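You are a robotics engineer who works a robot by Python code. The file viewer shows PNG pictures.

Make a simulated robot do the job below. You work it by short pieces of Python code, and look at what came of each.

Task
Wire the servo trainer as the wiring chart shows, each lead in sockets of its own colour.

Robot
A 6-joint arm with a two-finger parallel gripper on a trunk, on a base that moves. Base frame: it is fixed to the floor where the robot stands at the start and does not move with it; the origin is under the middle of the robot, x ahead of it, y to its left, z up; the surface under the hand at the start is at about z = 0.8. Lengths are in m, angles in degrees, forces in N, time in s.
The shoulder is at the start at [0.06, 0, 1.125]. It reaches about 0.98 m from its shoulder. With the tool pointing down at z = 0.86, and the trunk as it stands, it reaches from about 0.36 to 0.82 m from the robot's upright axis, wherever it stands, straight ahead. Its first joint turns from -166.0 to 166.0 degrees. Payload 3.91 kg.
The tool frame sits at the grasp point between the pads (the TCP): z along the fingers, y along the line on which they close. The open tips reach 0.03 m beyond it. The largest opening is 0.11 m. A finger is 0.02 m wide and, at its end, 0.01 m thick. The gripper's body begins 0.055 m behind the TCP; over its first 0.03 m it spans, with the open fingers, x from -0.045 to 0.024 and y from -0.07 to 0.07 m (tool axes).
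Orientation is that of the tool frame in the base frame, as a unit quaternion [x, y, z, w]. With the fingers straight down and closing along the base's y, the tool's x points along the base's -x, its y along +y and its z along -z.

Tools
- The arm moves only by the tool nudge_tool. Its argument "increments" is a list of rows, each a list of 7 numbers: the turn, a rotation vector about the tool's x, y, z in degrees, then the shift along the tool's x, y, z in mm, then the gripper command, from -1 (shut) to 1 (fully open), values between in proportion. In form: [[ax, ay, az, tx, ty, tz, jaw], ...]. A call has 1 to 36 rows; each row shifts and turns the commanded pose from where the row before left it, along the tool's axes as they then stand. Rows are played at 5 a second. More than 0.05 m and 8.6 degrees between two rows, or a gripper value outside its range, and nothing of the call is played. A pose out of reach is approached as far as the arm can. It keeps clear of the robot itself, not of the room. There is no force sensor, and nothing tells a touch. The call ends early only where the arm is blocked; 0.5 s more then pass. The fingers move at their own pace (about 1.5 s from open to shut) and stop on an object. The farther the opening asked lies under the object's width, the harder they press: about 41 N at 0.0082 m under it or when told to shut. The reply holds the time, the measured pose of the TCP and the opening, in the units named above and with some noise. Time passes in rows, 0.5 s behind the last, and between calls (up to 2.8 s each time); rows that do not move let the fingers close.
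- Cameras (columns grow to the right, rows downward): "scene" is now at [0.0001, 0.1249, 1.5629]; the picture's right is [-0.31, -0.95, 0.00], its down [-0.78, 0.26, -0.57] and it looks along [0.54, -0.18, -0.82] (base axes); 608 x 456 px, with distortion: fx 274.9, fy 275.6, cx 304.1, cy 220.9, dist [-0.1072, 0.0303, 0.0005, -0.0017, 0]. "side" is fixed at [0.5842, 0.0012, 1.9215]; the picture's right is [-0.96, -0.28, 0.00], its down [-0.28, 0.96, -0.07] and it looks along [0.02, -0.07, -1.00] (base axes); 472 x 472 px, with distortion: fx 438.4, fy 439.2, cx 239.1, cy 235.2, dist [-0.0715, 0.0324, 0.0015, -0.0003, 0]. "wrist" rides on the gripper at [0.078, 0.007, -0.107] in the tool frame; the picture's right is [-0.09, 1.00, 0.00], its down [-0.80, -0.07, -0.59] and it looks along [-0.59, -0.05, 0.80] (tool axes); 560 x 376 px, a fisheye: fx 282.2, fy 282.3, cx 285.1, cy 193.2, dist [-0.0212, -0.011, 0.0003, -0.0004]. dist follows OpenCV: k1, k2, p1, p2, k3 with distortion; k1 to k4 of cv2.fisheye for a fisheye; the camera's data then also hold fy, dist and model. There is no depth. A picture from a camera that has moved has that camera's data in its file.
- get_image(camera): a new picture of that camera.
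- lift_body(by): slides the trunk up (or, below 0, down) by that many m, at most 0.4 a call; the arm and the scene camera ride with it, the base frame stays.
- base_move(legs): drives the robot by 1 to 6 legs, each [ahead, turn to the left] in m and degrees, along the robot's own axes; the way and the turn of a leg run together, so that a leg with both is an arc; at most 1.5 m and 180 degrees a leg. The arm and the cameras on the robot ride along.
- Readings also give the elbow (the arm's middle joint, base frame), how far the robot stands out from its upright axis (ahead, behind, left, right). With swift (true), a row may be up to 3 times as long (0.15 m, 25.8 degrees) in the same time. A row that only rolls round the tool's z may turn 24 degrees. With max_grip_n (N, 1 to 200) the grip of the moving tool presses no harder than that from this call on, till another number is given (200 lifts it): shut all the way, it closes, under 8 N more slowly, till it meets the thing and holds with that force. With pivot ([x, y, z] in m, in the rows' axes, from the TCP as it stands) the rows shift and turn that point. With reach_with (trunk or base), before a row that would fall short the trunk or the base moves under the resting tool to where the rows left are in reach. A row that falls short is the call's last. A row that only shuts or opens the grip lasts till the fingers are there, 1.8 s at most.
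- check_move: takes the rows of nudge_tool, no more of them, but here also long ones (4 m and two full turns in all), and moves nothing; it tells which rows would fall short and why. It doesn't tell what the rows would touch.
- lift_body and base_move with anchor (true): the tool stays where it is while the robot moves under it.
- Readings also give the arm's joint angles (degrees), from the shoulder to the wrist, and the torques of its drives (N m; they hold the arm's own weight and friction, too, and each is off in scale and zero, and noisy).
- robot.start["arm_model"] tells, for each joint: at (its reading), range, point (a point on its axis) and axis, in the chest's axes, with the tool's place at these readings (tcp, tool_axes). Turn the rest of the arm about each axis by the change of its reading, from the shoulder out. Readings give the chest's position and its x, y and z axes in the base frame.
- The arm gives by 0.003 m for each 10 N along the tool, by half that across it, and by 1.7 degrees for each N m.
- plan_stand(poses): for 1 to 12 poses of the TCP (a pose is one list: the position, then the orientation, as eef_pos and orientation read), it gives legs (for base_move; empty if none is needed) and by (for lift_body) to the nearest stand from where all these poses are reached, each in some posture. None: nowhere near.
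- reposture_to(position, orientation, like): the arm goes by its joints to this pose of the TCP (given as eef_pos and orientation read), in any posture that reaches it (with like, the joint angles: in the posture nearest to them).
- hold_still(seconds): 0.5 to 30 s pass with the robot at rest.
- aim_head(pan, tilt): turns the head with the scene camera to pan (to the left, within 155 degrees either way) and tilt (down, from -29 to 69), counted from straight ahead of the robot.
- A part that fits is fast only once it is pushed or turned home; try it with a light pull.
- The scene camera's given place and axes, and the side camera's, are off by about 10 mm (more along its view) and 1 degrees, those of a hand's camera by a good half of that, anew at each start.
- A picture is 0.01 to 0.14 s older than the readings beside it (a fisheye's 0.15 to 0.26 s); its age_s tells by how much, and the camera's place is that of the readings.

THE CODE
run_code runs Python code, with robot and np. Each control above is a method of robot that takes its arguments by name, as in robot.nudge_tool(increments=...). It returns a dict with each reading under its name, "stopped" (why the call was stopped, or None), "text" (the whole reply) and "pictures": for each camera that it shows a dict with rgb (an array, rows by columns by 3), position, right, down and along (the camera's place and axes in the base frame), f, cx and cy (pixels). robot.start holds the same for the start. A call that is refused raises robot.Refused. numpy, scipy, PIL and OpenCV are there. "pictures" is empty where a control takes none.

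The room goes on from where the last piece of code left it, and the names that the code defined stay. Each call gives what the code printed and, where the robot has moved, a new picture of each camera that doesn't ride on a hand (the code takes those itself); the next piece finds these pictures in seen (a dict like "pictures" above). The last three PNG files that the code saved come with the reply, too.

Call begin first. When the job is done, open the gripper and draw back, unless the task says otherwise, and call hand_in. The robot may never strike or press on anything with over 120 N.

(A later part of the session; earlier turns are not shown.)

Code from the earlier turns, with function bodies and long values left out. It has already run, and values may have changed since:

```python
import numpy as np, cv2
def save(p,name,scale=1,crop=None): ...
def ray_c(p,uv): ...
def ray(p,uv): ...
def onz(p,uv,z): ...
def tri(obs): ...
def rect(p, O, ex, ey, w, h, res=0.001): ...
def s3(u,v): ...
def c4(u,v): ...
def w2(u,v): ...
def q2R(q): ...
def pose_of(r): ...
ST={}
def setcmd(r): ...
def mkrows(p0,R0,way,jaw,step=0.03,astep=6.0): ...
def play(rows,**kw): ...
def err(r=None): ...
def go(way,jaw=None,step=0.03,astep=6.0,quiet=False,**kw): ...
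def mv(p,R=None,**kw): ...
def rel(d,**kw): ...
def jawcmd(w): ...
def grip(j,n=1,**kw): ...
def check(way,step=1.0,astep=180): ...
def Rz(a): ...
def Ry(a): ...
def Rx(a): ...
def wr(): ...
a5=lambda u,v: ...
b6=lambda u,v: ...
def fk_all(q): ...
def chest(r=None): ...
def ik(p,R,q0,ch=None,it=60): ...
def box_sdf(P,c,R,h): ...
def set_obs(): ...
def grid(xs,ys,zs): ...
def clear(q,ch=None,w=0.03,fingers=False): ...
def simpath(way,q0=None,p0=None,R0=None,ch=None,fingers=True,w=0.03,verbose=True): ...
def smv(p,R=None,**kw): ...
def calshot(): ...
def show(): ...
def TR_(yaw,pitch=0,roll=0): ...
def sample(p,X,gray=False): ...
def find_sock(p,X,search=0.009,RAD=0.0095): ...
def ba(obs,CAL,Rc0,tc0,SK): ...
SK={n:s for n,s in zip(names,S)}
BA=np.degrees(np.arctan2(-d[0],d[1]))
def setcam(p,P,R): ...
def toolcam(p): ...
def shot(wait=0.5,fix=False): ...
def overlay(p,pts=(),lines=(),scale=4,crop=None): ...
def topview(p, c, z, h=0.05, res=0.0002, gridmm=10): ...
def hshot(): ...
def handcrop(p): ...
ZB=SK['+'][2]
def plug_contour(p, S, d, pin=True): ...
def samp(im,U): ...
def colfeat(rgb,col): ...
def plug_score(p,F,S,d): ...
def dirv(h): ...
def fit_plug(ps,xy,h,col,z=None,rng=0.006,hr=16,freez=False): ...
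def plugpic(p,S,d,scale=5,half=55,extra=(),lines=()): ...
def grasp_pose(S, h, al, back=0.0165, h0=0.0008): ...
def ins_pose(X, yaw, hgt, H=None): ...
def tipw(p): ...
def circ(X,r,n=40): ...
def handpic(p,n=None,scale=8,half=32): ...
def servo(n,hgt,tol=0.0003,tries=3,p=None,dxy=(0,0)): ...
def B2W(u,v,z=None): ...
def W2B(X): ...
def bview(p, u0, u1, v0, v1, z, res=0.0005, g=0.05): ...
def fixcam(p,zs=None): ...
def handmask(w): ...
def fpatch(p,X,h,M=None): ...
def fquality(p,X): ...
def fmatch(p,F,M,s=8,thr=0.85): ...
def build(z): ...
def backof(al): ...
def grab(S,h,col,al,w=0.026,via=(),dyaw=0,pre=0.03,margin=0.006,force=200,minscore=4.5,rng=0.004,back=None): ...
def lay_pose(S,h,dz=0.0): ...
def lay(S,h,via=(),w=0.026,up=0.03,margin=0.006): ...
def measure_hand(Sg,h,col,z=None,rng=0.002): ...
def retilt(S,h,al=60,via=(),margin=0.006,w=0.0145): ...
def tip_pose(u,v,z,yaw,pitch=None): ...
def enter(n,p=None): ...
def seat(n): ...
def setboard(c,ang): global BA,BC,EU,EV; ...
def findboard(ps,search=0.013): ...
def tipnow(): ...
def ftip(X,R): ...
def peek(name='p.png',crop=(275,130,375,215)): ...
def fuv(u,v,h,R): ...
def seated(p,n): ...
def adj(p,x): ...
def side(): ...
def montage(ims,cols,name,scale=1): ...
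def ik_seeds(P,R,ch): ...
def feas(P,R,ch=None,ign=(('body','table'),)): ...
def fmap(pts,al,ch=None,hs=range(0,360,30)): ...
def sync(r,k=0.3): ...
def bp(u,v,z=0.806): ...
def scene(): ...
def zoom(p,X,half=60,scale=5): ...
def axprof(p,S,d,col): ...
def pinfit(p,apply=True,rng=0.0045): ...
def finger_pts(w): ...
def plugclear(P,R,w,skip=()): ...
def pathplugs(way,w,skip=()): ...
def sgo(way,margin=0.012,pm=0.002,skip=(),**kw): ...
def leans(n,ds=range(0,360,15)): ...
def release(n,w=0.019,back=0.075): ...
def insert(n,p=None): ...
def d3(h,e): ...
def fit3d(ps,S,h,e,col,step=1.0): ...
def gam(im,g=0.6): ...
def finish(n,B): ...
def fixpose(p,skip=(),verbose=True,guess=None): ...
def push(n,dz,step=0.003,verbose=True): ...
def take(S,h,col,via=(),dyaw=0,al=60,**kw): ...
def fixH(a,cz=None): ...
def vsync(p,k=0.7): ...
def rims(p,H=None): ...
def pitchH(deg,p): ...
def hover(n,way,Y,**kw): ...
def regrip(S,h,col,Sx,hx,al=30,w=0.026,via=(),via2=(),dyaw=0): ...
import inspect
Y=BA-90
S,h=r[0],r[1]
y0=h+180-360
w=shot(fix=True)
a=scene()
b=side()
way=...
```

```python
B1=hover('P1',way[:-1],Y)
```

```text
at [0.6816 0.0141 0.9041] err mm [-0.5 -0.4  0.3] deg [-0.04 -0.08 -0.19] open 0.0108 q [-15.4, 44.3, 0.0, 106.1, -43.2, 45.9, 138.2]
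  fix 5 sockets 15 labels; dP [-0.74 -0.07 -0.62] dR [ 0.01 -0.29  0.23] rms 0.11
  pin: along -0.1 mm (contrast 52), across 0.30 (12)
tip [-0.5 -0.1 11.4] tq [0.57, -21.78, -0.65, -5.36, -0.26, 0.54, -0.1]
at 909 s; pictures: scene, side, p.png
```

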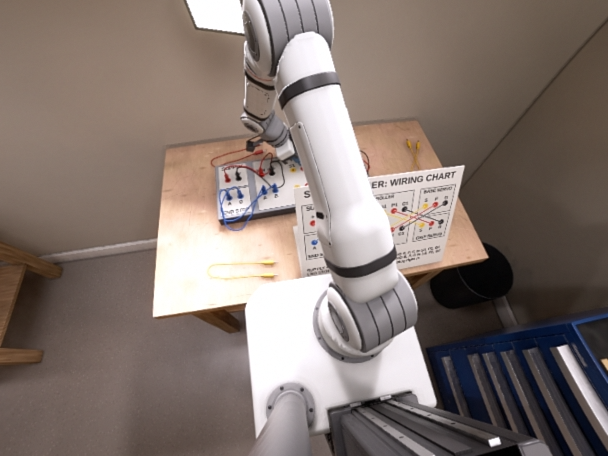

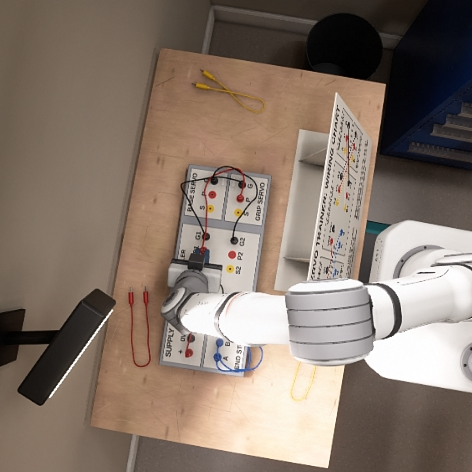

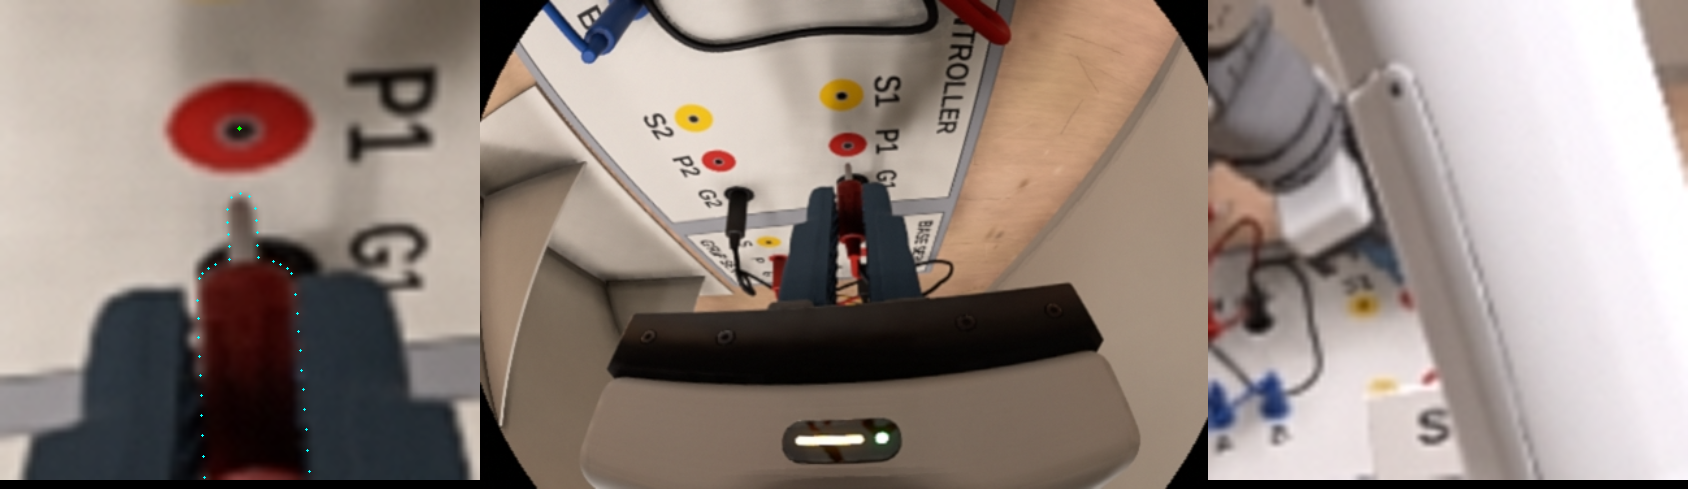

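```python
print(finish('P1',B1))
```

```text
tip-socket mm [-0.47 -0.1  11.43] lag [-0.74 -0.07 -0.62]
  tip-socket mm [-0.14 -0.03  2.49] lag [-0.85 -0.1  -0.12]
  push: tip [ 0.14 -0.   -3.85] lag [-0.6  0.   0.5] 15 tq2 -21.16
  push: tip [ 0.13 -0.01 -8.38] lag [-0.6  0.1  1.9] 14 tq2 -19.34
  push: tip [  0.13  -0.02 -13.19] lag [-0.6  0.2  3.1] 12 tq2 -18.4
  push: tip [  0.16  -0.02 -14.18] lag [-0.7  0.2  4.1] 14 tq2 -17.35
  push: tip [  0.12  -0.07 -14.21] lag [-0.6  0.5  5.9] 12 tq2 -15.2
seated P1
opening 0.0189
  back: lag [-0.8 -0.   0.1] 12 tq [  0.63 -21.46  -5.25  -0.26   0.57]
  back: lag [-1.1  0.3  0.5] 15 tq [  0.46 -21.3   -5.51  -0.25   0.55]
  back: lag [-1.2  0.3  0.4] 14 tq [  0.78 -21.19  -5.61  -0.3    0.53]
  back: lag [-1.7  0.   0. ] 19 tq [  0.7  -21.1   -6.12  -0.31   0.51]
True
at 922 s; pictures: scene, side, p.png
```

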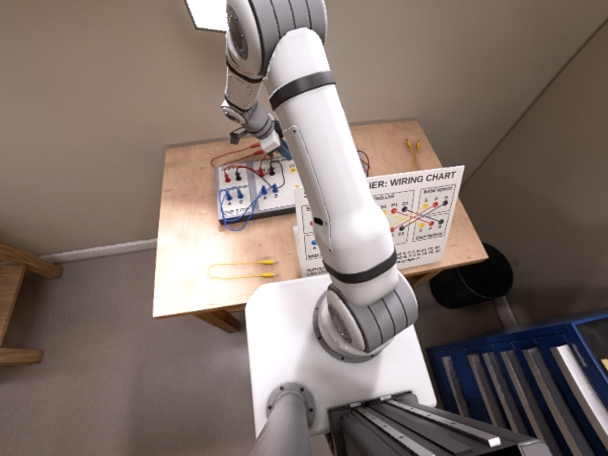

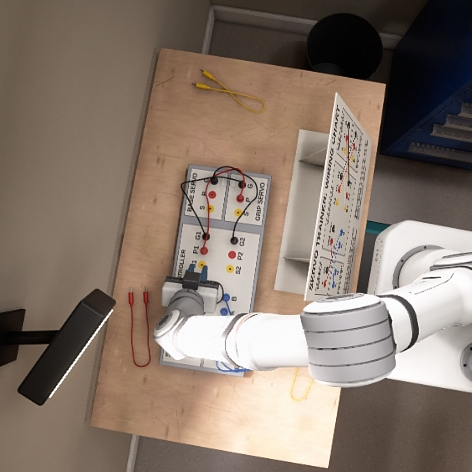

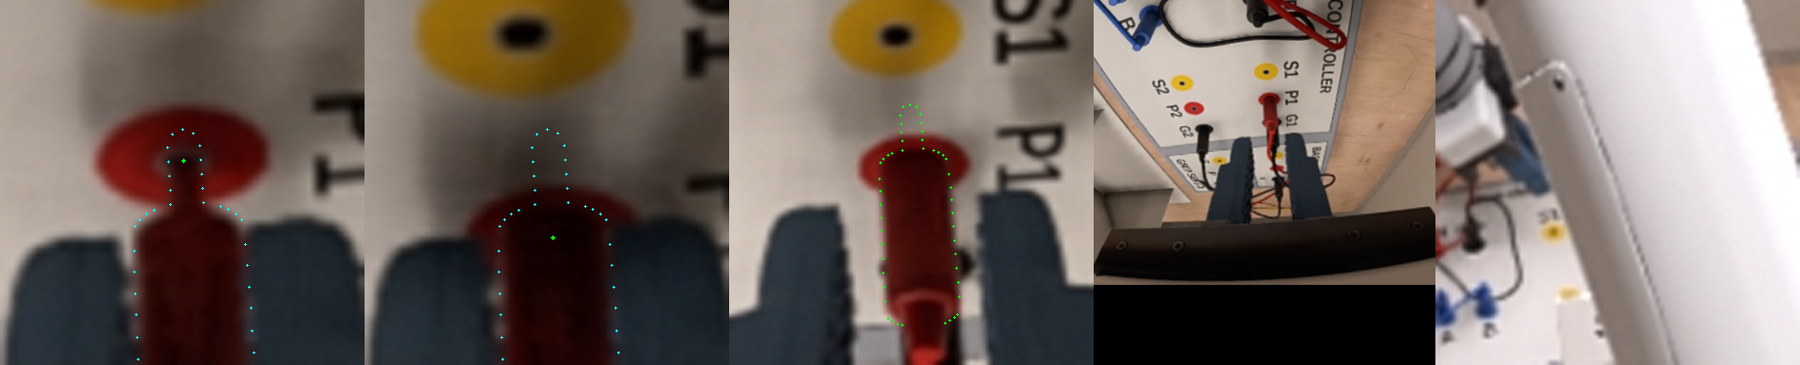

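```python
b=side()
print(simpath([(ST['p']+[0,-0.01,0],ST['R'])]) is None)
PL=[]
for uv in [(0.165,0.09),(0.203,0.10)]:
    S,h=fit_plug(b,bp(*uv)[:2],278,'r',z=0.806,rng=0.012,hr=16); PL.append((S,h)); print(W2B(S),h-BA)
    for al in (60,45,30,15,0,-15):
        for dy in (-15,0,15):
            P,R=grasp_pose(S,h+dy,al); r=feas(P,R)
            print('  ',al,dy,None if r is None else (r[0],np.round(r[1])))
montage([bview(b,-0.0,0.27,-0.05,0.35,0.806,res=0.0005)]+[plugpic(b,S,dirv(h),10,25) for S,h in PL],3,'p.png')
```

```text
sim ok True maxjump 1.3 q [-18.  41.   0. 105. -39.  50. 136.] [(0.064, 'wrist', 'lamp', 0), (0.073, 'fing', 'board', 0), (0.078, 'fore', 'lamp', 0), (0.09, 'flange', 'lamp', 0)]
False
  plug shoulder [0.8003 0.1386 0.806 ] heading 288.5 score 11.8
[0.1702 0.0952] 279.8518499495092
   60 -15 ((-0.018, 'upper', 'chart'), array([-29.,  92.,   0.,  26., -48.,  99., -49.]))
   60 0 ((-0.009, 'body', 'board'), array([-31.,  80.,   0.,  55., -56.,  81., -43.]))
   60 15 ((-0.009, 'body', 'board'), array([-32.,  73.,   0.,  73., -68.,  68., -38.]))
   45 -15 ((0.005, 'wrist', 'wall'), array([-26.,  79.,   0.,  47., -39.,  82., -45.]))
   45 0 ((0.011, 'body', 'board'), array([-28.,  72.,   0.,  63., -47.,  68., -47.]))
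   45 15 ((0.004, 'body', 'board'), array([-28.,  67.,   0.,  77., -59.,  56., -46.]))
   30 -15 ((0.009, 'wrist', 'wall'), array([-23.,  71.,   0.,  59., -29.,  67., -49.]))
   30 0 ((0.027, 'body', 'board'), array([-24.,  67.,   0.,  69., -36.,  56., -55.]))
   30 15 ((0.027, 'body', 'board'), array([-24.,  63.,   0.,  78., -44.,  46., -60.]))
   15 -15 ((0.015, 'wrist', 'wall'), array([-18.,  66.,   0.,  68., -17.,  54., -58.]))
   15 0 ((0.03, 'body', 'wall'), array([-19.,  63.,   0.,  73., -20.,  47., -69.]))
   15 15 ((0.036, 'body', 'wall'), array([-19.,  61.,   0.,  78., -23.,  41., -81.]))
   0 -15 ((0.024, 'wrist', 'wall'), array([-13.,  63.,   0.,  74.,  -0.,  44., -74.]))
   0 0 ((0.025, 'body', 'wall'), array([-13.,  62.,   0.,  74.,  -0.,  43., -89.]))
   0 15 ((0.026, 'body', 'wall'), array([ -13.,   62.,    0.,   75.,   -0.,   43., -104.]))
   -15 -15 ((0.027, 'body', 'wall'), array([ -8.,  62.,   0.,  77.,  23.,  40., -97.]))
   -15 0 ((0.015, 'wrist', 'wall'), array([  -8.,   64.,    0.,   73.,   21.,   46., -109.]))
   -15 15 ((0.002, 'wrist', 'wall'), array([  -8.,   65.,    0.,   69.,   18.,   52., -121.]))
  plug shoulder [0.8363 0.1515 0.806 ] heading 288.9 score 12.3
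[0.2077 0.1026] 280.3397432931764
   60 -15 None
   60 0 ((-0.001, 'upper', 'chart'), array([-30.,  87.,   0.,  39., -56.,  85., -51.]))
   60 15 ((0.003, 'body', 'board'), array([-31.,  77.,   0.,  62., -67.,  70., -44.]))
   45 -15 ((-0.033, 'upper', 'chart'), array([-26.,  92.,   0.,  18., -39.,  93., -56.]))
   45 0 ((0.003, 'body', 'wall'), array([-27.,  78.,   0.,  50., -46.,  73., -53.]))
   45 15 ((0.017, 'body', 'board'), array([-27.,  71.,   0.,  66., -56.,  59., -53.]))
   30 -15 ((-0.026, 'wrist', 'wall'), array([-22.,  78.,   0.,  43., -28.,  74., -54.]))
   30 0 ((-0.002, 'body', 'wall'), array([-23.,  72.,   0.,  57., -34.,  62., -60.]))
   30 15 ((0.01, 'body', 'wall'), array([-23.,  67.,   0.,  68., -41.,  50., -66.]))
   15 -15 ((-0.021, 'wrist', 'wall'), array([-18.,  71.,   0.,  55., -16.,  60., -61.]))
   15 0 ((-0.007, 'body', 'wall'), array([-18.,  69.,   0.,  61., -19.,  53., -73.]))
   15 15 ((-0.001, 'body', 'wall'), array([-18.,  66.,   0.,  67., -21.,  47., -85.]))
   0 -15 ((-0.013, 'wrist', 'wall'), array([-13.,  68.,   0.,  62.,  -0.,  50., -74.]))
   0 0 ((-0.012, 'body', 'wall'), array([-13.,  68.,   0.,  62.,  -0.,  50., -89.]))
   0 15 ((-0.011, 'body', 'wall'), array([ -13.,   67.,    0.,   63.,   -0.,   50., -104.]))
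   -15 -15 ((-0.01, 'body', 'wall'), array([ -8.,  67.,   0.,  66.,  21.,  46., -93.]))
   -15 0 ((-0.022, 'wrist', 'wall'), array([  -8.,   69.,    0.,   61.,   19.,   53., -106.]))
   -15 15 ((-0.034, 'wrist', 'wall'), array([  -9.,   71.,    0.,   56.,   17.,   59., -119.]))
at 922 s; pictures: p.png
```

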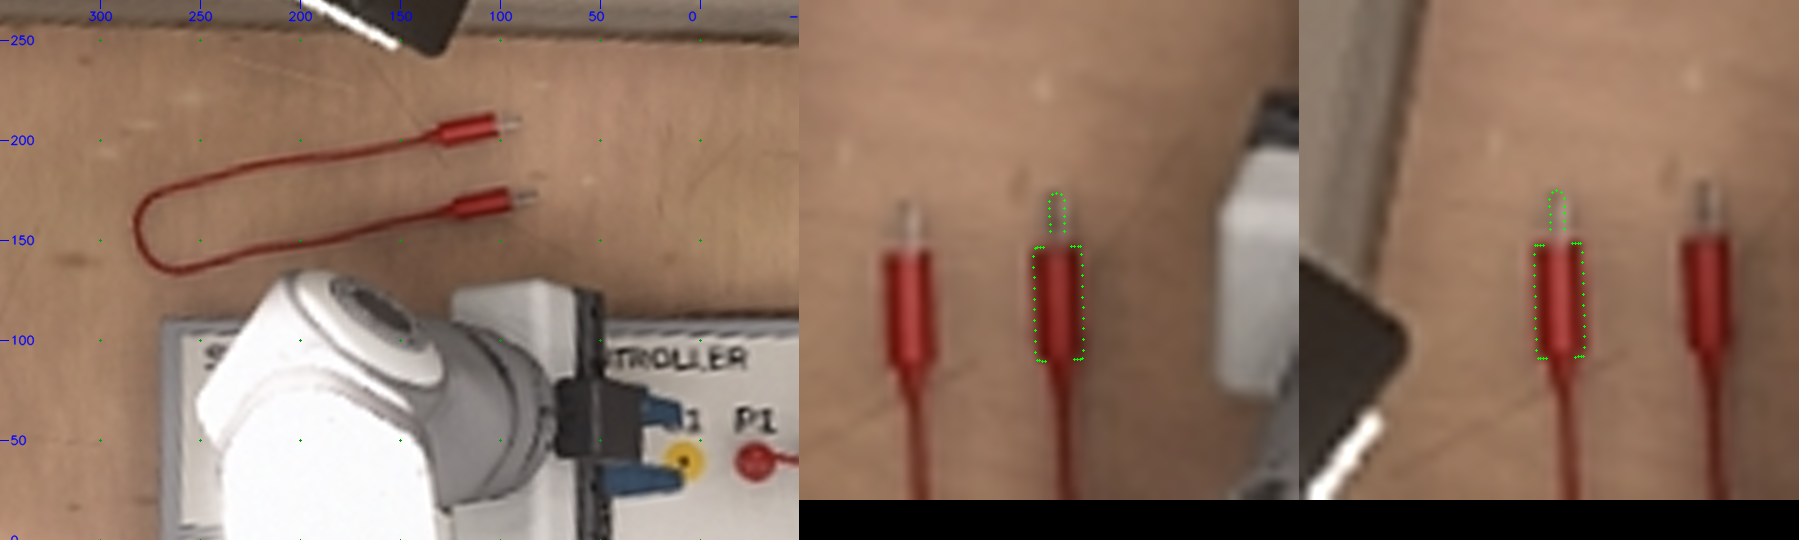

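```python
S,h=PL[0]
P,R=grasp_pose(S,h,15)
via=[fuv(0.02,-0.06,0.11,TR_(Y,-20)),fuv(0.03,-0.15,0.14,TR_(Y,0)),fuv(0.05,-0.17,0.14,TR_(BA,0)),fuv(0.09,-0.15,0.14,TR_(BA+95,0)),fuv(0.16,-0.10,0.09,TR_(BA+98,10)),fuv(0.165,-0.05,0.01,R),fuv(0.168,0.05,0.0,R)]
simpath(via+[(P-R[:,2]*0.03,R),(P,R)])
for k in range(3,len(via)): print(k,feas(*via[k]))
print(feas(P-R[:,2]*0.03,R))
q=feas(P-R[:,2]*0.03,R)[1]; print(clear(q)[:6] if isinstance(clear(q),list) else clear(q))
```

```text
sim ok True maxjump 7.5 q [-19.  63.   0.  73. -20.  47. -69.] [(0.003, 'fing', 'table', 8), (0.029, 'body', 'wall', 5), (0.031, 'fore', 'lamp', 6), (0.032, 'wrist', 'wall', 6)]
3 ((0.097, 'body', 'wall'), array([  10.3904,   36.7167,    0.    ,   93.3172,    0.0056,   49.9502, -107.7407]))
4 ((0.03, 'body', 'wall'), array([  1.0162,  47.3687,   0.    ,  82.4215, -13.0418,  48.9473, -92.8839]))
5 ((0.029, 'body', 'wall'), array([ -5.325 ,  55.176 ,   0.    ,  82.1639, -22.1364,  42.9875, -80.5426]))
6 ((0.029, 'body', 'wall'), array([-14.2258,  58.0239,   0.    ,  77.763 , -20.8275,  46.6751, -73.2732]))
((0.031, 'body', 'wall'), array([-19.3113,  60.535 ,   0.    ,  73.5569, -19.7423,  49.5123, -69.5176]))
[(0.031, 'body', 'wall'), (0.033, 'fore', 'lamp'), (0.033, 'wrist', 'wall'), (0.047, 'fore', 'wall'), (0.054, 'flange', 'wall'), (0.058, 'cam', 'wall')]
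at 922 s; pictures: none, as the robot has not moved
```

```python
grip(jawcmd(0.026))
sgo(via[:-1],step=0.02,margin=0.015)
w=shot(fix=True); a=scene(); b=side()
montage([bview(b,-0.15,0.27,-0.3,0.3,ZB,res=0.0008),zoom(a,bp(0.15,0.05,1.0),110,2.5),w['rgb']],3,'p.png')
```

```text
opening 0.0261
at [0.8143 0.0019 0.8789] err mm [-0.2  0.3  0.1] deg [-0.17  0.1  -0.  ] open 0.0261 q [-5.5, 55.2, 0.0, 81.7, -21.9, 43.5, -80.7]
  fix 4 sockets 9 labels; dP [ 0.24  0.97 -0.07] dR [0.04 0.04 0.05] rms 0.04
at 935 s; pictures: scene, side, p.png
```

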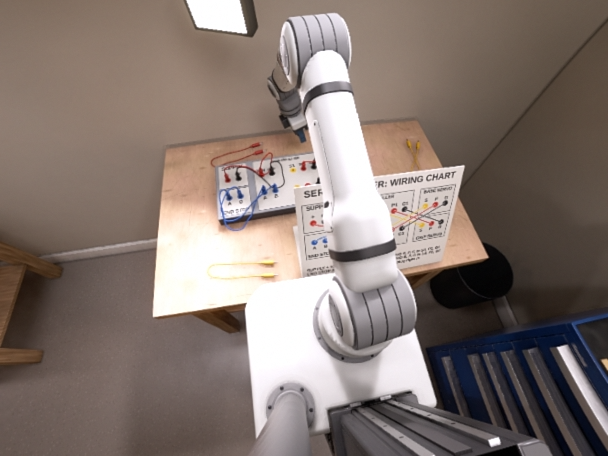

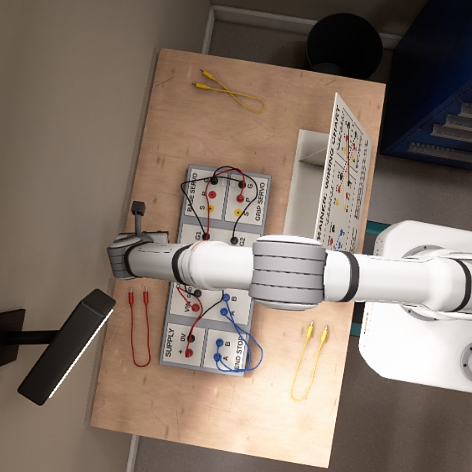

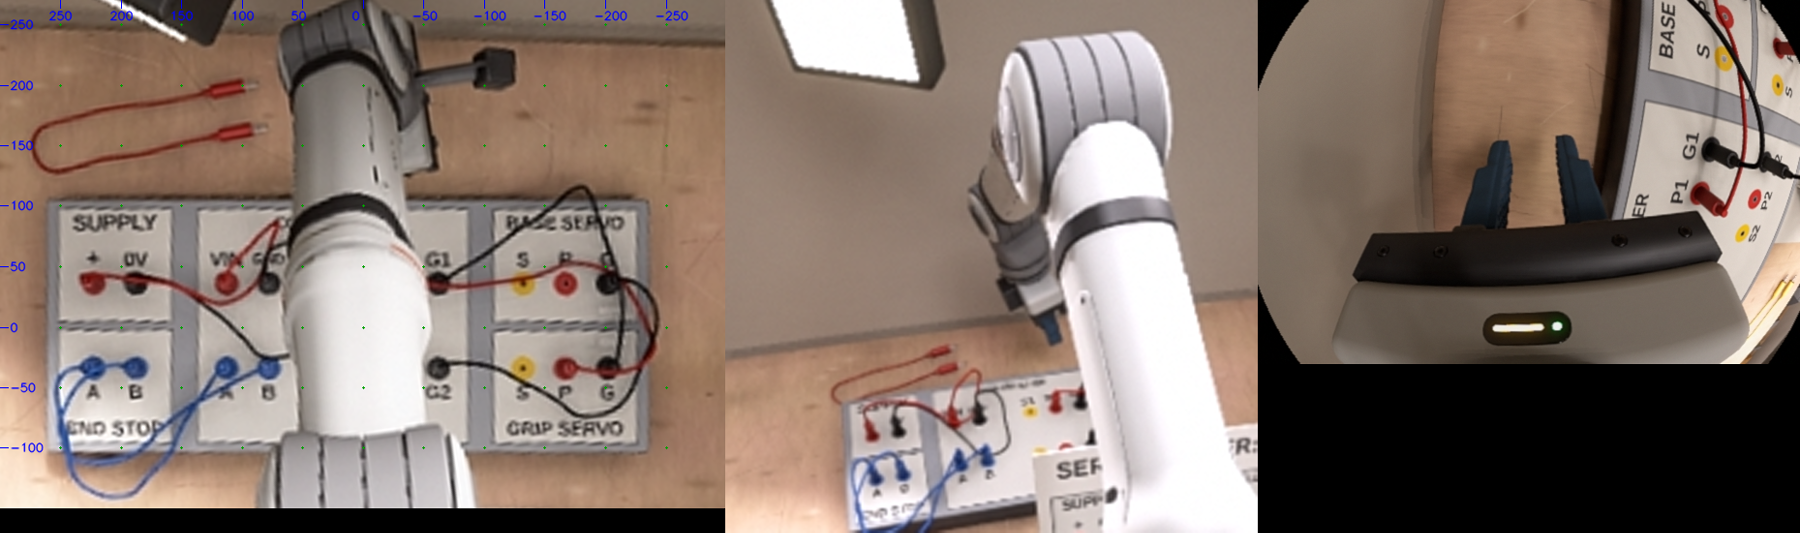

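```python
sgo([fuv(0.166,-0.02,-0.005,R),fuv(0.168,0.04,-0.008,R)],step=0.012,margin=0.015)
a=scene(); Z1=zoom(a,bp(0.15,0.08,1.1),80,3)
print(robot.hold_still(seconds=0.5)['joint torques'])
save(Z1,'z.png')
```

```text
at [0.8043 0.0907 0.8614] err mm [ 0.3 -0.3  0.6] deg [-0.01  0.14  0.07] open 0.0261 q [-13.4, 58.6, 0.0, 77.8, -20.9, 46.0, -73.9]
[0.93, -26.27, -0.73, -6.91, -0.22, 0.21, -0.12]
at 938 s; pictures: scene, side, z.png
```

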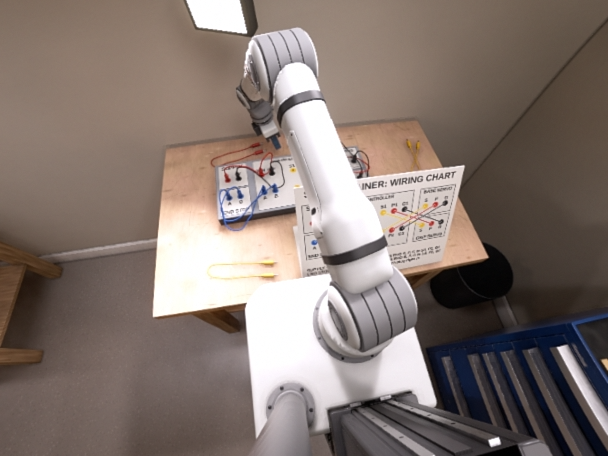

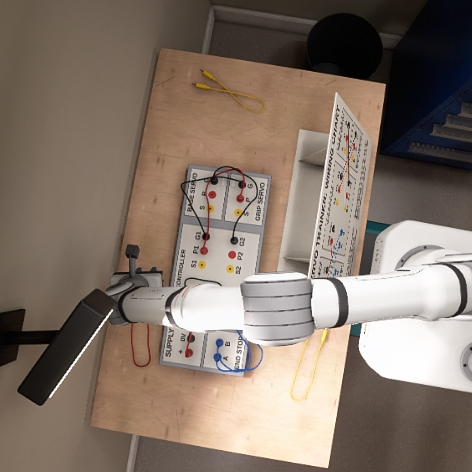

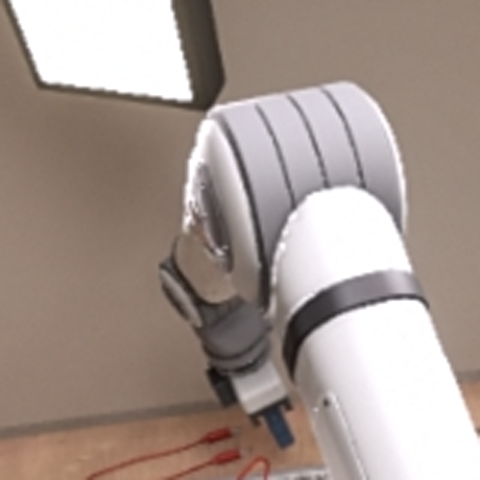

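```python
a=take(S,h,'r',al=15)
print(a['r']['joint torques'], ST['H'])
```

```text
fix 2 sockets 9 labels; dP [-0.18 -0.42  0.04] dR [-0.04  0.1   0.04] rms 0.13
  plug shoulder [0.7998 0.1368 0.806 ] heading 289.6 score 11.0
  plug shoulder [0.7998 0.1368 0.806 ] heading 289.3 score 10.0
opening 0.0109
  fix 1 sockets 7 labels; dP [-0.27 -0.04 -0.71] dR [0.01 0.1  0.16] rms 0.2
  plug shoulder [0.7996 0.137  0.806 ] heading 289.2 score 10.9
  in tool [0.0143 0.0004 0.0305] [0.9661 0.001  0.2581] corner z 0.8002 moved mm [-0.2  0.1  0. ]
[0.69, -26.48, -0.97, -7.04, -0.2, 0.23, -0.07] (array([0.0146, 0.0003, 0.0306]), array([0.9661, 0.    , 0.2581]))
at 942 s; pictures: scene, side, g.png
```

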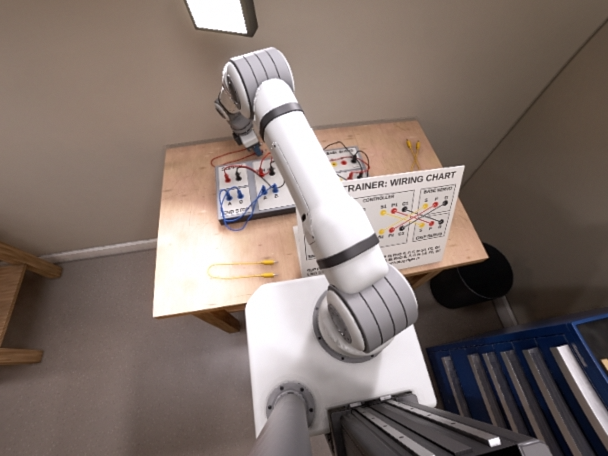

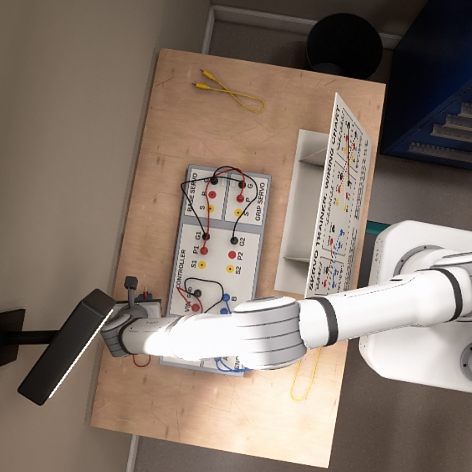

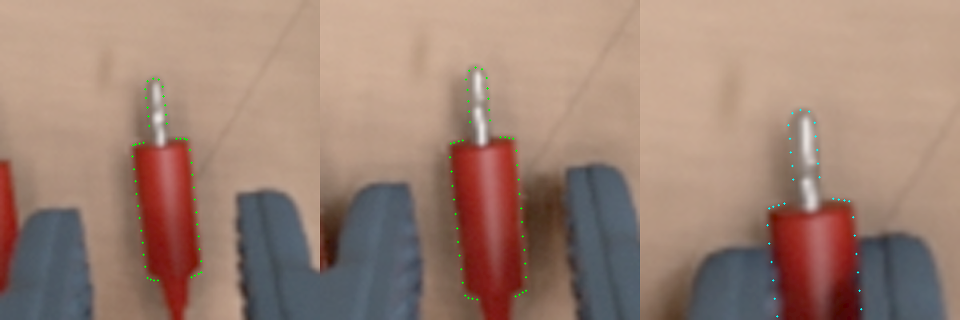

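```python
R0=TR_(BA+92,5)
way=[(ST['p']+[0,0,0.02],ST['R']),fuv(0.168,0.0,-0.012,R),fuv(0.168,-0.08,0.02,R0),fuv(0.168,-0.2,0.09,R0),fuv(0.168,-0.31,0.17,R0),fuv(0.165,-0.32,0.26,R0),fuv(0.16,-0.32,0.33,R0)]
sgo(way,step=0.012,margin=0.012)
robot.hold_still(seconds=1.5)
a=scene(); b=side()
montage([bview(b,-0.15,0.3,-0.55,0.1,0.806,res=0.0008),zoom(a,bp(0.16,-0.3,1.0),110,2.5)],2,'p.png')
```

```text
at [ 0.8535 -0.2711  1.1998] err mm [ 1.5 -0.2  0.1] deg [-0.1  -0.27  0.2 ] open 0.0109 q [21.2, 47.7, 0.0, 42.4, -4.6, 87.5, -115.6]
at 959 s; pictures: scene, side, p.png
```

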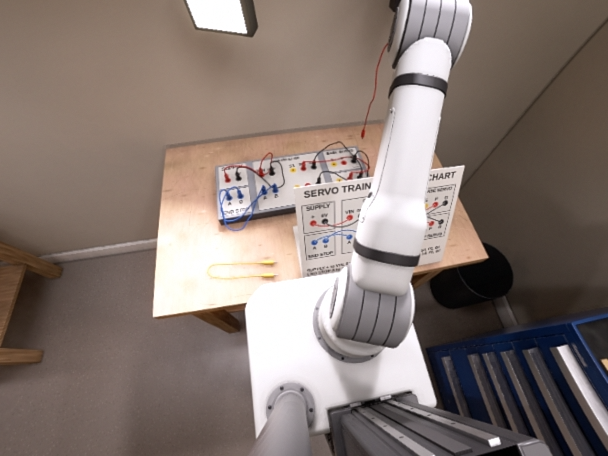

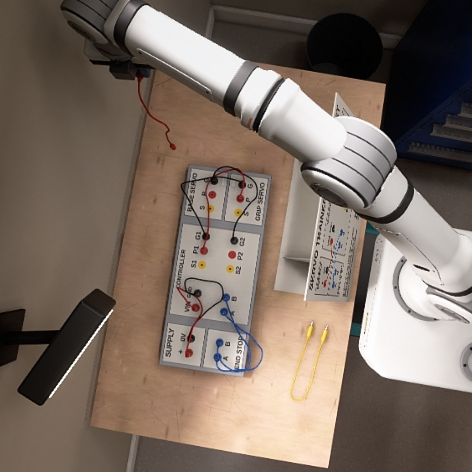

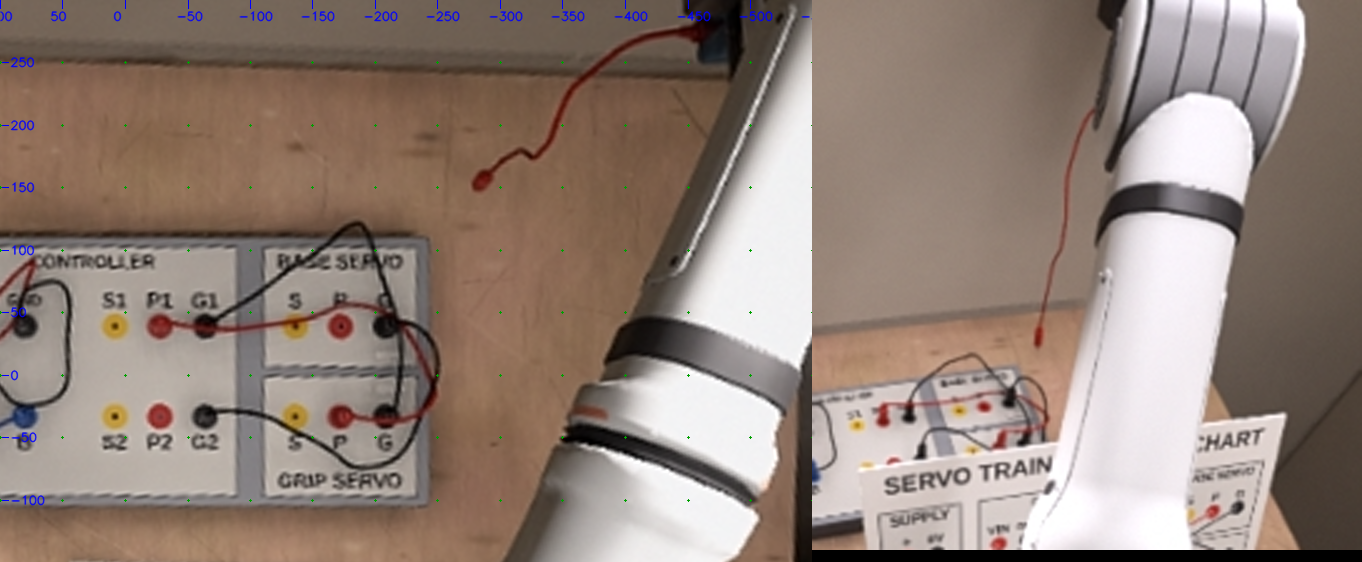

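```python
Rn=TR_(BA-12,5)
way=[fuv(0.12,-0.34,0.33,TR_(BA+50,5)),fuv(0.10,-0.335,0.33,Rn)]
sgo(way,step=0.012,astep=4,margin=0.012)
robot.hold_still(seconds=1.0)
way=[fuv(0.10,-0.335,0.28,Rn),fuv(0.07,-0.335,0.235,Rn),fuv(0.02,-0.33,0.16,Rn),fuv(-0.04,-0.325,0.07,TR_(BA-12,12))]
sgo(way,step=0.012,margin=0.012)
Sx=bp(-0.085,-0.315); hx=BA+168
print(feas(*lay_pose(Sx,hx)),feas(*grasp_pose(Sx,hx,60)))
a=scene(); b=side()
montage([bview(b,-0.2,0.25,-0.55,-0.1,0.806,res=0.0008),zoom(a,bp(0.06,-0.3,0.9),110,2.5)],2,'p.png')
```

```text
at [ 0.7992 -0.2975  1.1994] err mm [ 1.2 -0.1 -0.3] deg [ 0.2   0.15 -0.06] open 0.0109 q [25.6, 43.5, 0.0, 50.1, -1.3, 91.4, -15.9]
at [ 0.6613 -0.3084  0.9374] err mm [-0.4  0.3 -1.8] deg [0.02 0.29 0.16] open 0.0109 q [30.4, 43.2, 0.0, 95.4, -5.4, 53.0, -17.2]
((0.05, 'body', 'board'), array([ 31.3668,  53.1693,   0.    ,  97.9464,  -8.0321,  43.0884, -15.1541])) ((0.012, 'upper', 'chart'), array([ 27.0184,  79.1949,   0.    ,  56.1993, -15.3754, 102.9561, -12.4113]))
at 973 s; pictures: scene, side, p.png
```

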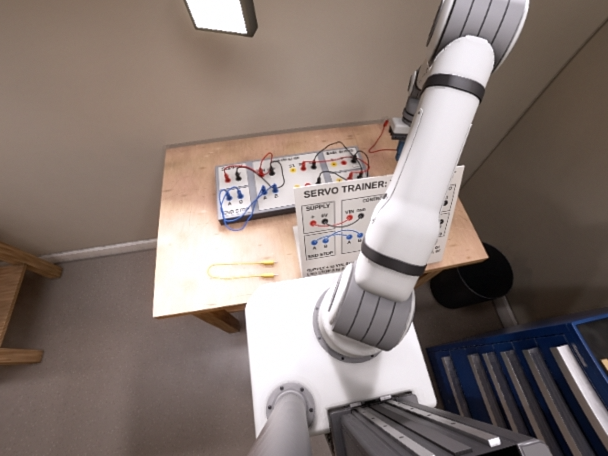

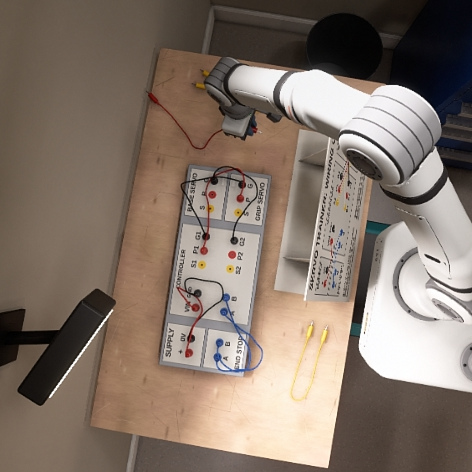

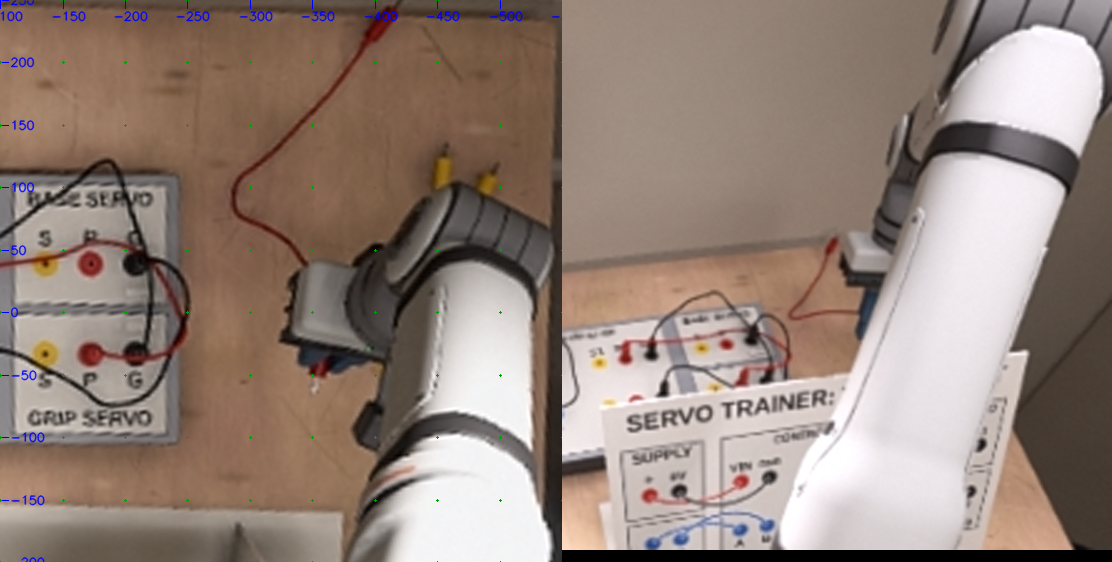

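```python
Sx=bp(-0.10,-0.315); hx=BA+168
print(feas(*lay_pose(Sx,hx)),feas(*grasp_pose(Sx,hx,60)))
def retilt2(Sx,hx,via=()):
    a=retilt(Sx,hx,via=list(via),margin=0.004)
    if not 0.009<a['r']['opening']<0.0125: raise RuntimeError('bad grasp')
    s_,y_,c_=pinfit(a)
    if s_>0.0005: pitchH(min(2.0*s_*1000,3),a)
    montage([gam(handpic(a,scale=5,half=40)),rims(a)[:800:2,::2]],2,'g.png')
    return a
a=retilt2(Sx,hx,via=[fuv(-0.09,-0.315,0.0,TR_(BA-12,15))])
print(ST['H'],a.get('nob'))
```

```text
((0.046, 'cam', 'gusset'), array([ 32.2465,  52.1818,   0.    , 100.5582,  -8.6163,  41.4213, -15.4136])) ((0.022, 'upper', 'chart'), array([ 27.6439,  77.2853,   0.    ,  60.8229, -15.7663, 100.226 , -12.0894]))
opening 0.0148
  plug shoulder [ 0.5952 -0.3081  0.806 ] heading 175.3 score 9.0
opening 0.0109
  fix 0 sockets 2 labels; dP [ 0.38  0.35 -2.33] dR [-0.06 -0.03 -0.02] rms 0.02
  plug shoulder [ 0.5954 -0.3077  0.806 ] heading 174.1 score 9.3
  in tool [0.0029 0.0006 0.0407] [0.5004 0.0003 0.8658] corner z 0.8002 back 0.0157 moved mm [ 0.2 -0.2  0. ]
  pin: along 0.6 mm (contrast 23), across 0.15 (17)
  pin: along -0.4 mm (contrast 22), across 0.15 (16)
  H (array([0.0033, 0.0003, 0.0409]), array([0.5185, 0.    , 0.8551]))
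(array([0.0033, 0.0003, 0.0409]), array([0.5185, 0.    , 0.8551])) 2
at 981 s; pictures: scene, side, g.png
```

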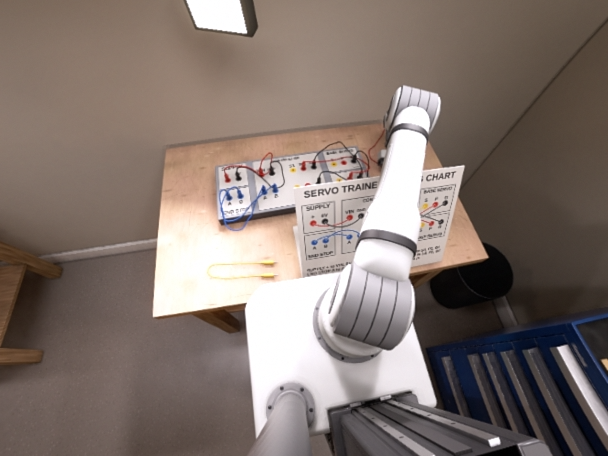

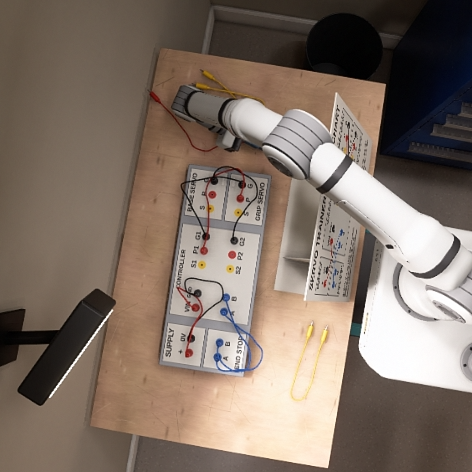

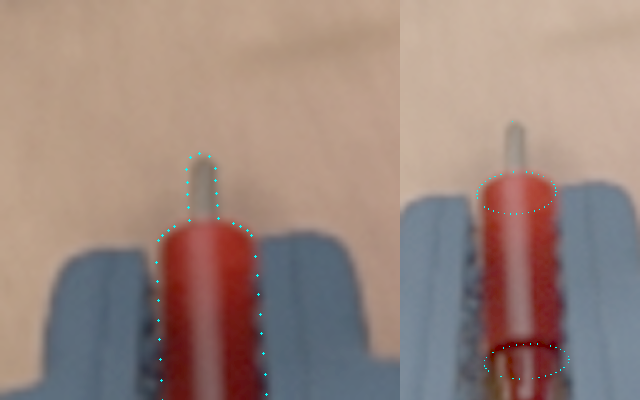

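```python
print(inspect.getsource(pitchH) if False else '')
fixH(a); print(ST['H'])
s_,y_,c_=pinfit(a); print(ST['H'])
if s_>0.0005: pitchH(min(2.0*s_*1000,3),a)
montage([gam(handpic(a,scale=5,half=40)),rims(a)[:800:2,::2]],2,'g.png')
```

```text
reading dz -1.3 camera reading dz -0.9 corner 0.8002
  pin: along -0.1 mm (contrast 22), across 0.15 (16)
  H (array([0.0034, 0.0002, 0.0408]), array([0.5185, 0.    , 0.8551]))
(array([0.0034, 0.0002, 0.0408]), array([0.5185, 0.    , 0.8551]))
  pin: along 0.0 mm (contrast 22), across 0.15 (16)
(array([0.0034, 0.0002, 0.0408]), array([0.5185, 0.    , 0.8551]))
at 981 s; pictures: g.png
```

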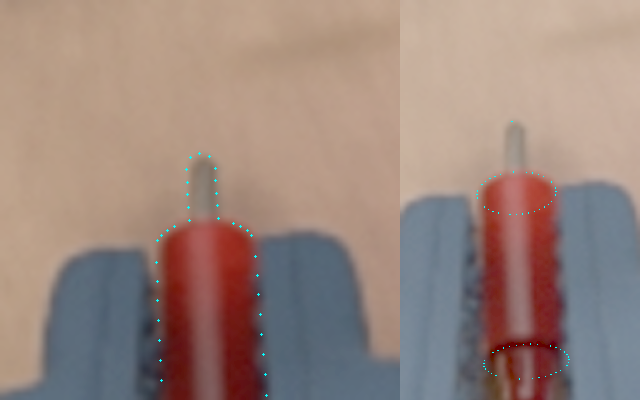

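```python
y0=BA-12
way=[(ST['p']+[0,0,0.02],ST['R']),tip_pose(-0.07,-0.32,ZB+0.05,y0,40),tip_pose(0.02,-0.33,ZB+0.15,y0,15),tip_pose(0.09,-0.34,ZB+0.25,y0,0),tip_pose(0.11,-0.34,ZB+0.35,y0,0),
     tip_pose(0.02,-0.31,ZB+0.35,BA-55,0),tip_pose(-0.07,-0.29,ZB+0.35,Y,0)]
sgo(way,step=0.012,astep=4,margin=0.004)
robot.hold_still(seconds=3)
a=scene(); b=side()
montage([bview(b,-0.2,0.25,-0.55,-0.1,0.806,res=0.0008),zoom(a,bp(0.0,-0.3,0.95),110,2.5)],2,'p.png')
```

```text
at [ 0.6238 -0.2885  1.2421] err mm [ 1.9  0.1 -0.2] deg [-0.1   0.24  0.06] open 0.0108 q [31.9, 12.5, 0.0, 92.7, -0.1, 75.0, 55.8]
at 999 s; pictures: scene, side, p.png
```

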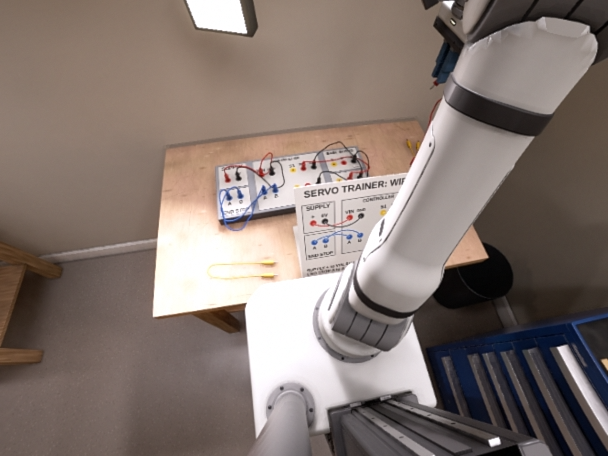

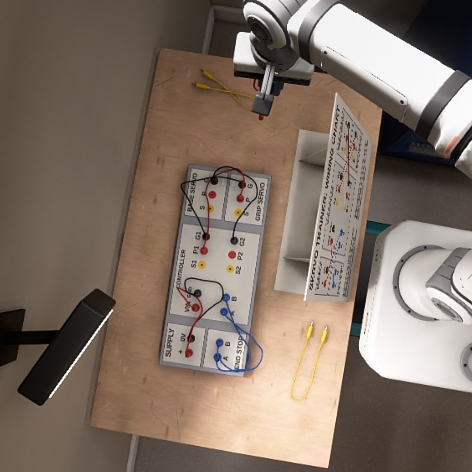

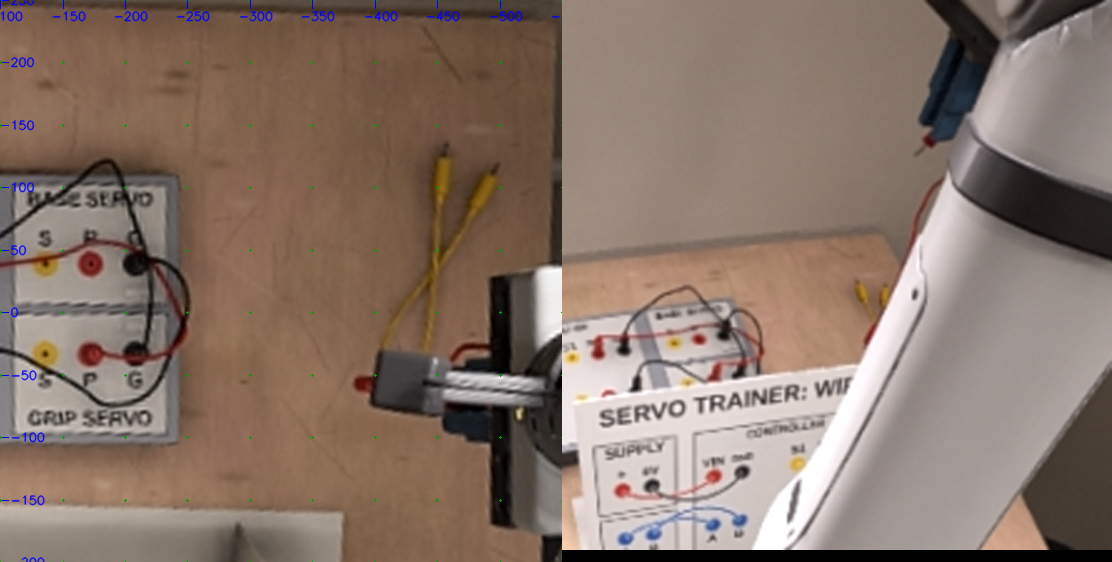

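```python
sgo([tip_pose(-0.11,-0.25,ZB+0.35,Y,0)],step=0.006,margin=0.008)
robot.hold_still(seconds=2)
way=[tip_pose(-0.11,-0.25,1.145,Y,0),tip_pose(-0.095,-0.25,1.115,Y,0),tip_pose(-0.05,-0.25,1.07,Y,0),tip_pose(0.01,-0.235,1.02,Y,-10),tip_pose(0.015,-0.19,ZB+0.12,Y)]
sgo(way,step=0.010,margin=0.008)
w=shot(fix=True); a=scene(); b=side()
montage([bview(b,-0.2,0.25,-0.55,-0.0,0.806,res=0.0008),zoom(a,bp(0.0,-0.2,0.88),60,4),w['rgb']],3,'p.png')
```

```text
at [ 0.5775 -0.2536  1.2426] err mm [1.2 1.5 0.3] deg [-0.1   0.24  0.06] open 0.0108 q [30.5, 4.7, 0.0, 102.5, -0.1, 72.9, 57.1]
at [ 0.6875 -0.1482  1.0101] err mm [ 0.9  0.4 -0. ] deg [ 0.04  0.26 -0.18] open 0.0108 q [2.5, 30.0, 0.0, 111.6, -45.8, 46.0, 120.1]
  fix 0 sockets 5 labels; dP [ 0.08  0.33 -0.29] dR [ 0.05 -0.18  0.12] rms 0.03
at 1014 s; pictures: scene, side, p.png
```

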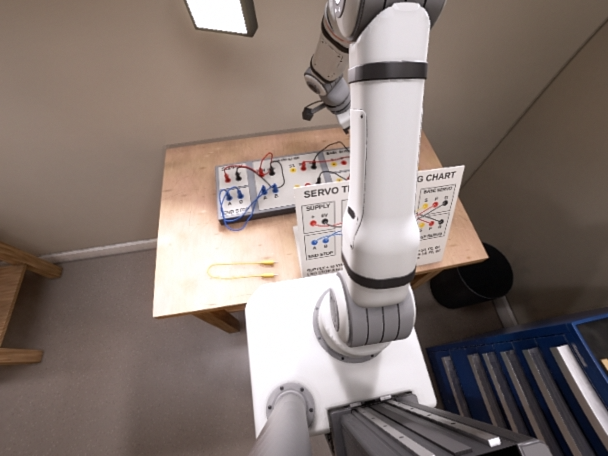

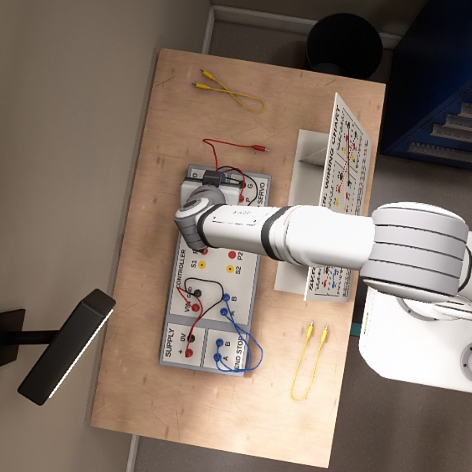

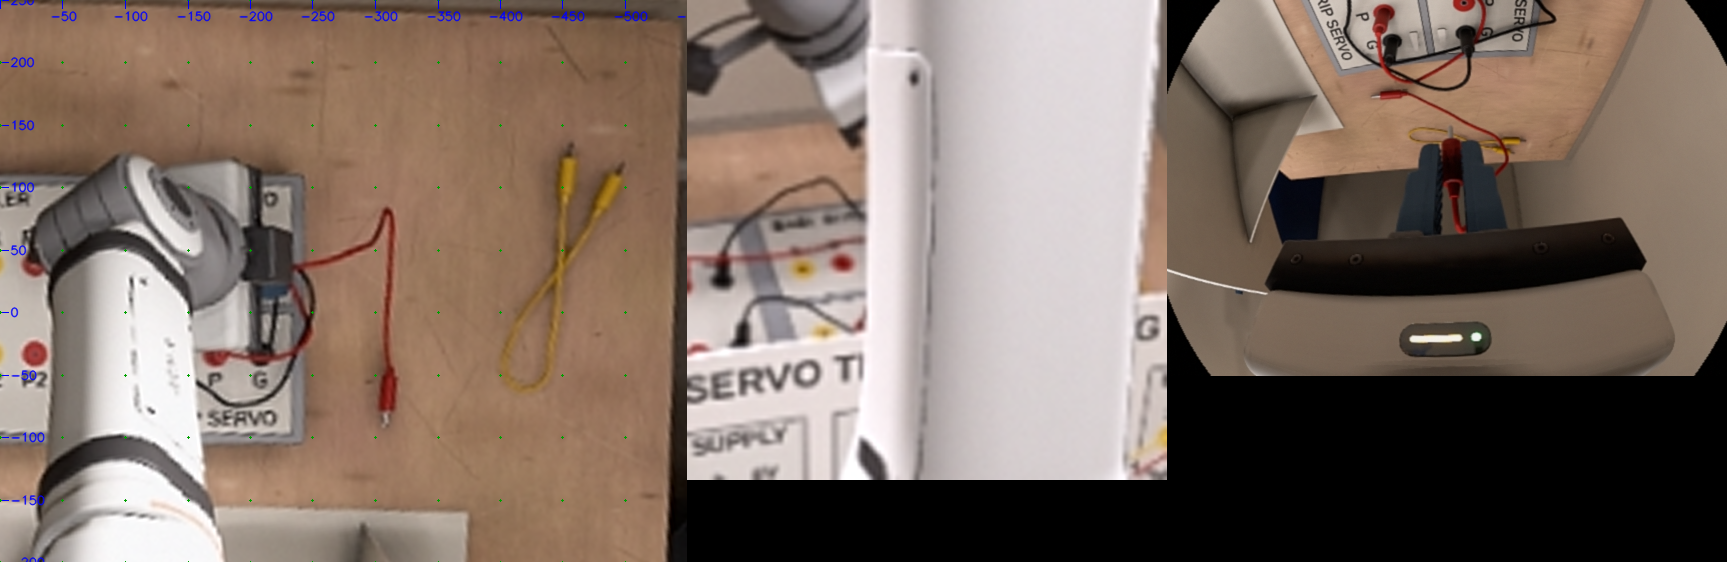

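```python
way=[tip_pose(0.012,-0.167,ZB+0.08,Y),tip_pose(0.012,-0.167,ZB+0.022,Y),ins_pose(SK['Pb'],Y,0.014)]
print([plugclear(P_,R_,0.011) for P_,R_ in way])
B1=hover('Pb',way,Y)
```

```text
[(0.0696, 'Pg'), (0.03, 'Pg'), (0.0272, 'Gb')]
at [ 0.7041 -0.1231  0.902 ] err mm [ 0.8  1.8 -0.1] deg [ 0.13  0.18 -0.15] open 0.0108 q [0.0, 43.9, 0.0, 108.3, -53.3, 40.1, 133.3]
  fix 1 sockets 12 labels; dP [ 0.45 -0.26 -1.09] dR [0.15 0.06 0.09] rms 0.1
  pin: along -0.1 mm (contrast 35), across 0.35 (10)
tip [ 0.5  0.1 10.8] tq [0.68, -21.71, -0.88, -5.13, -0.23, 0.56, -0.09]
at 1021 s; pictures: scene, side, p.png
```

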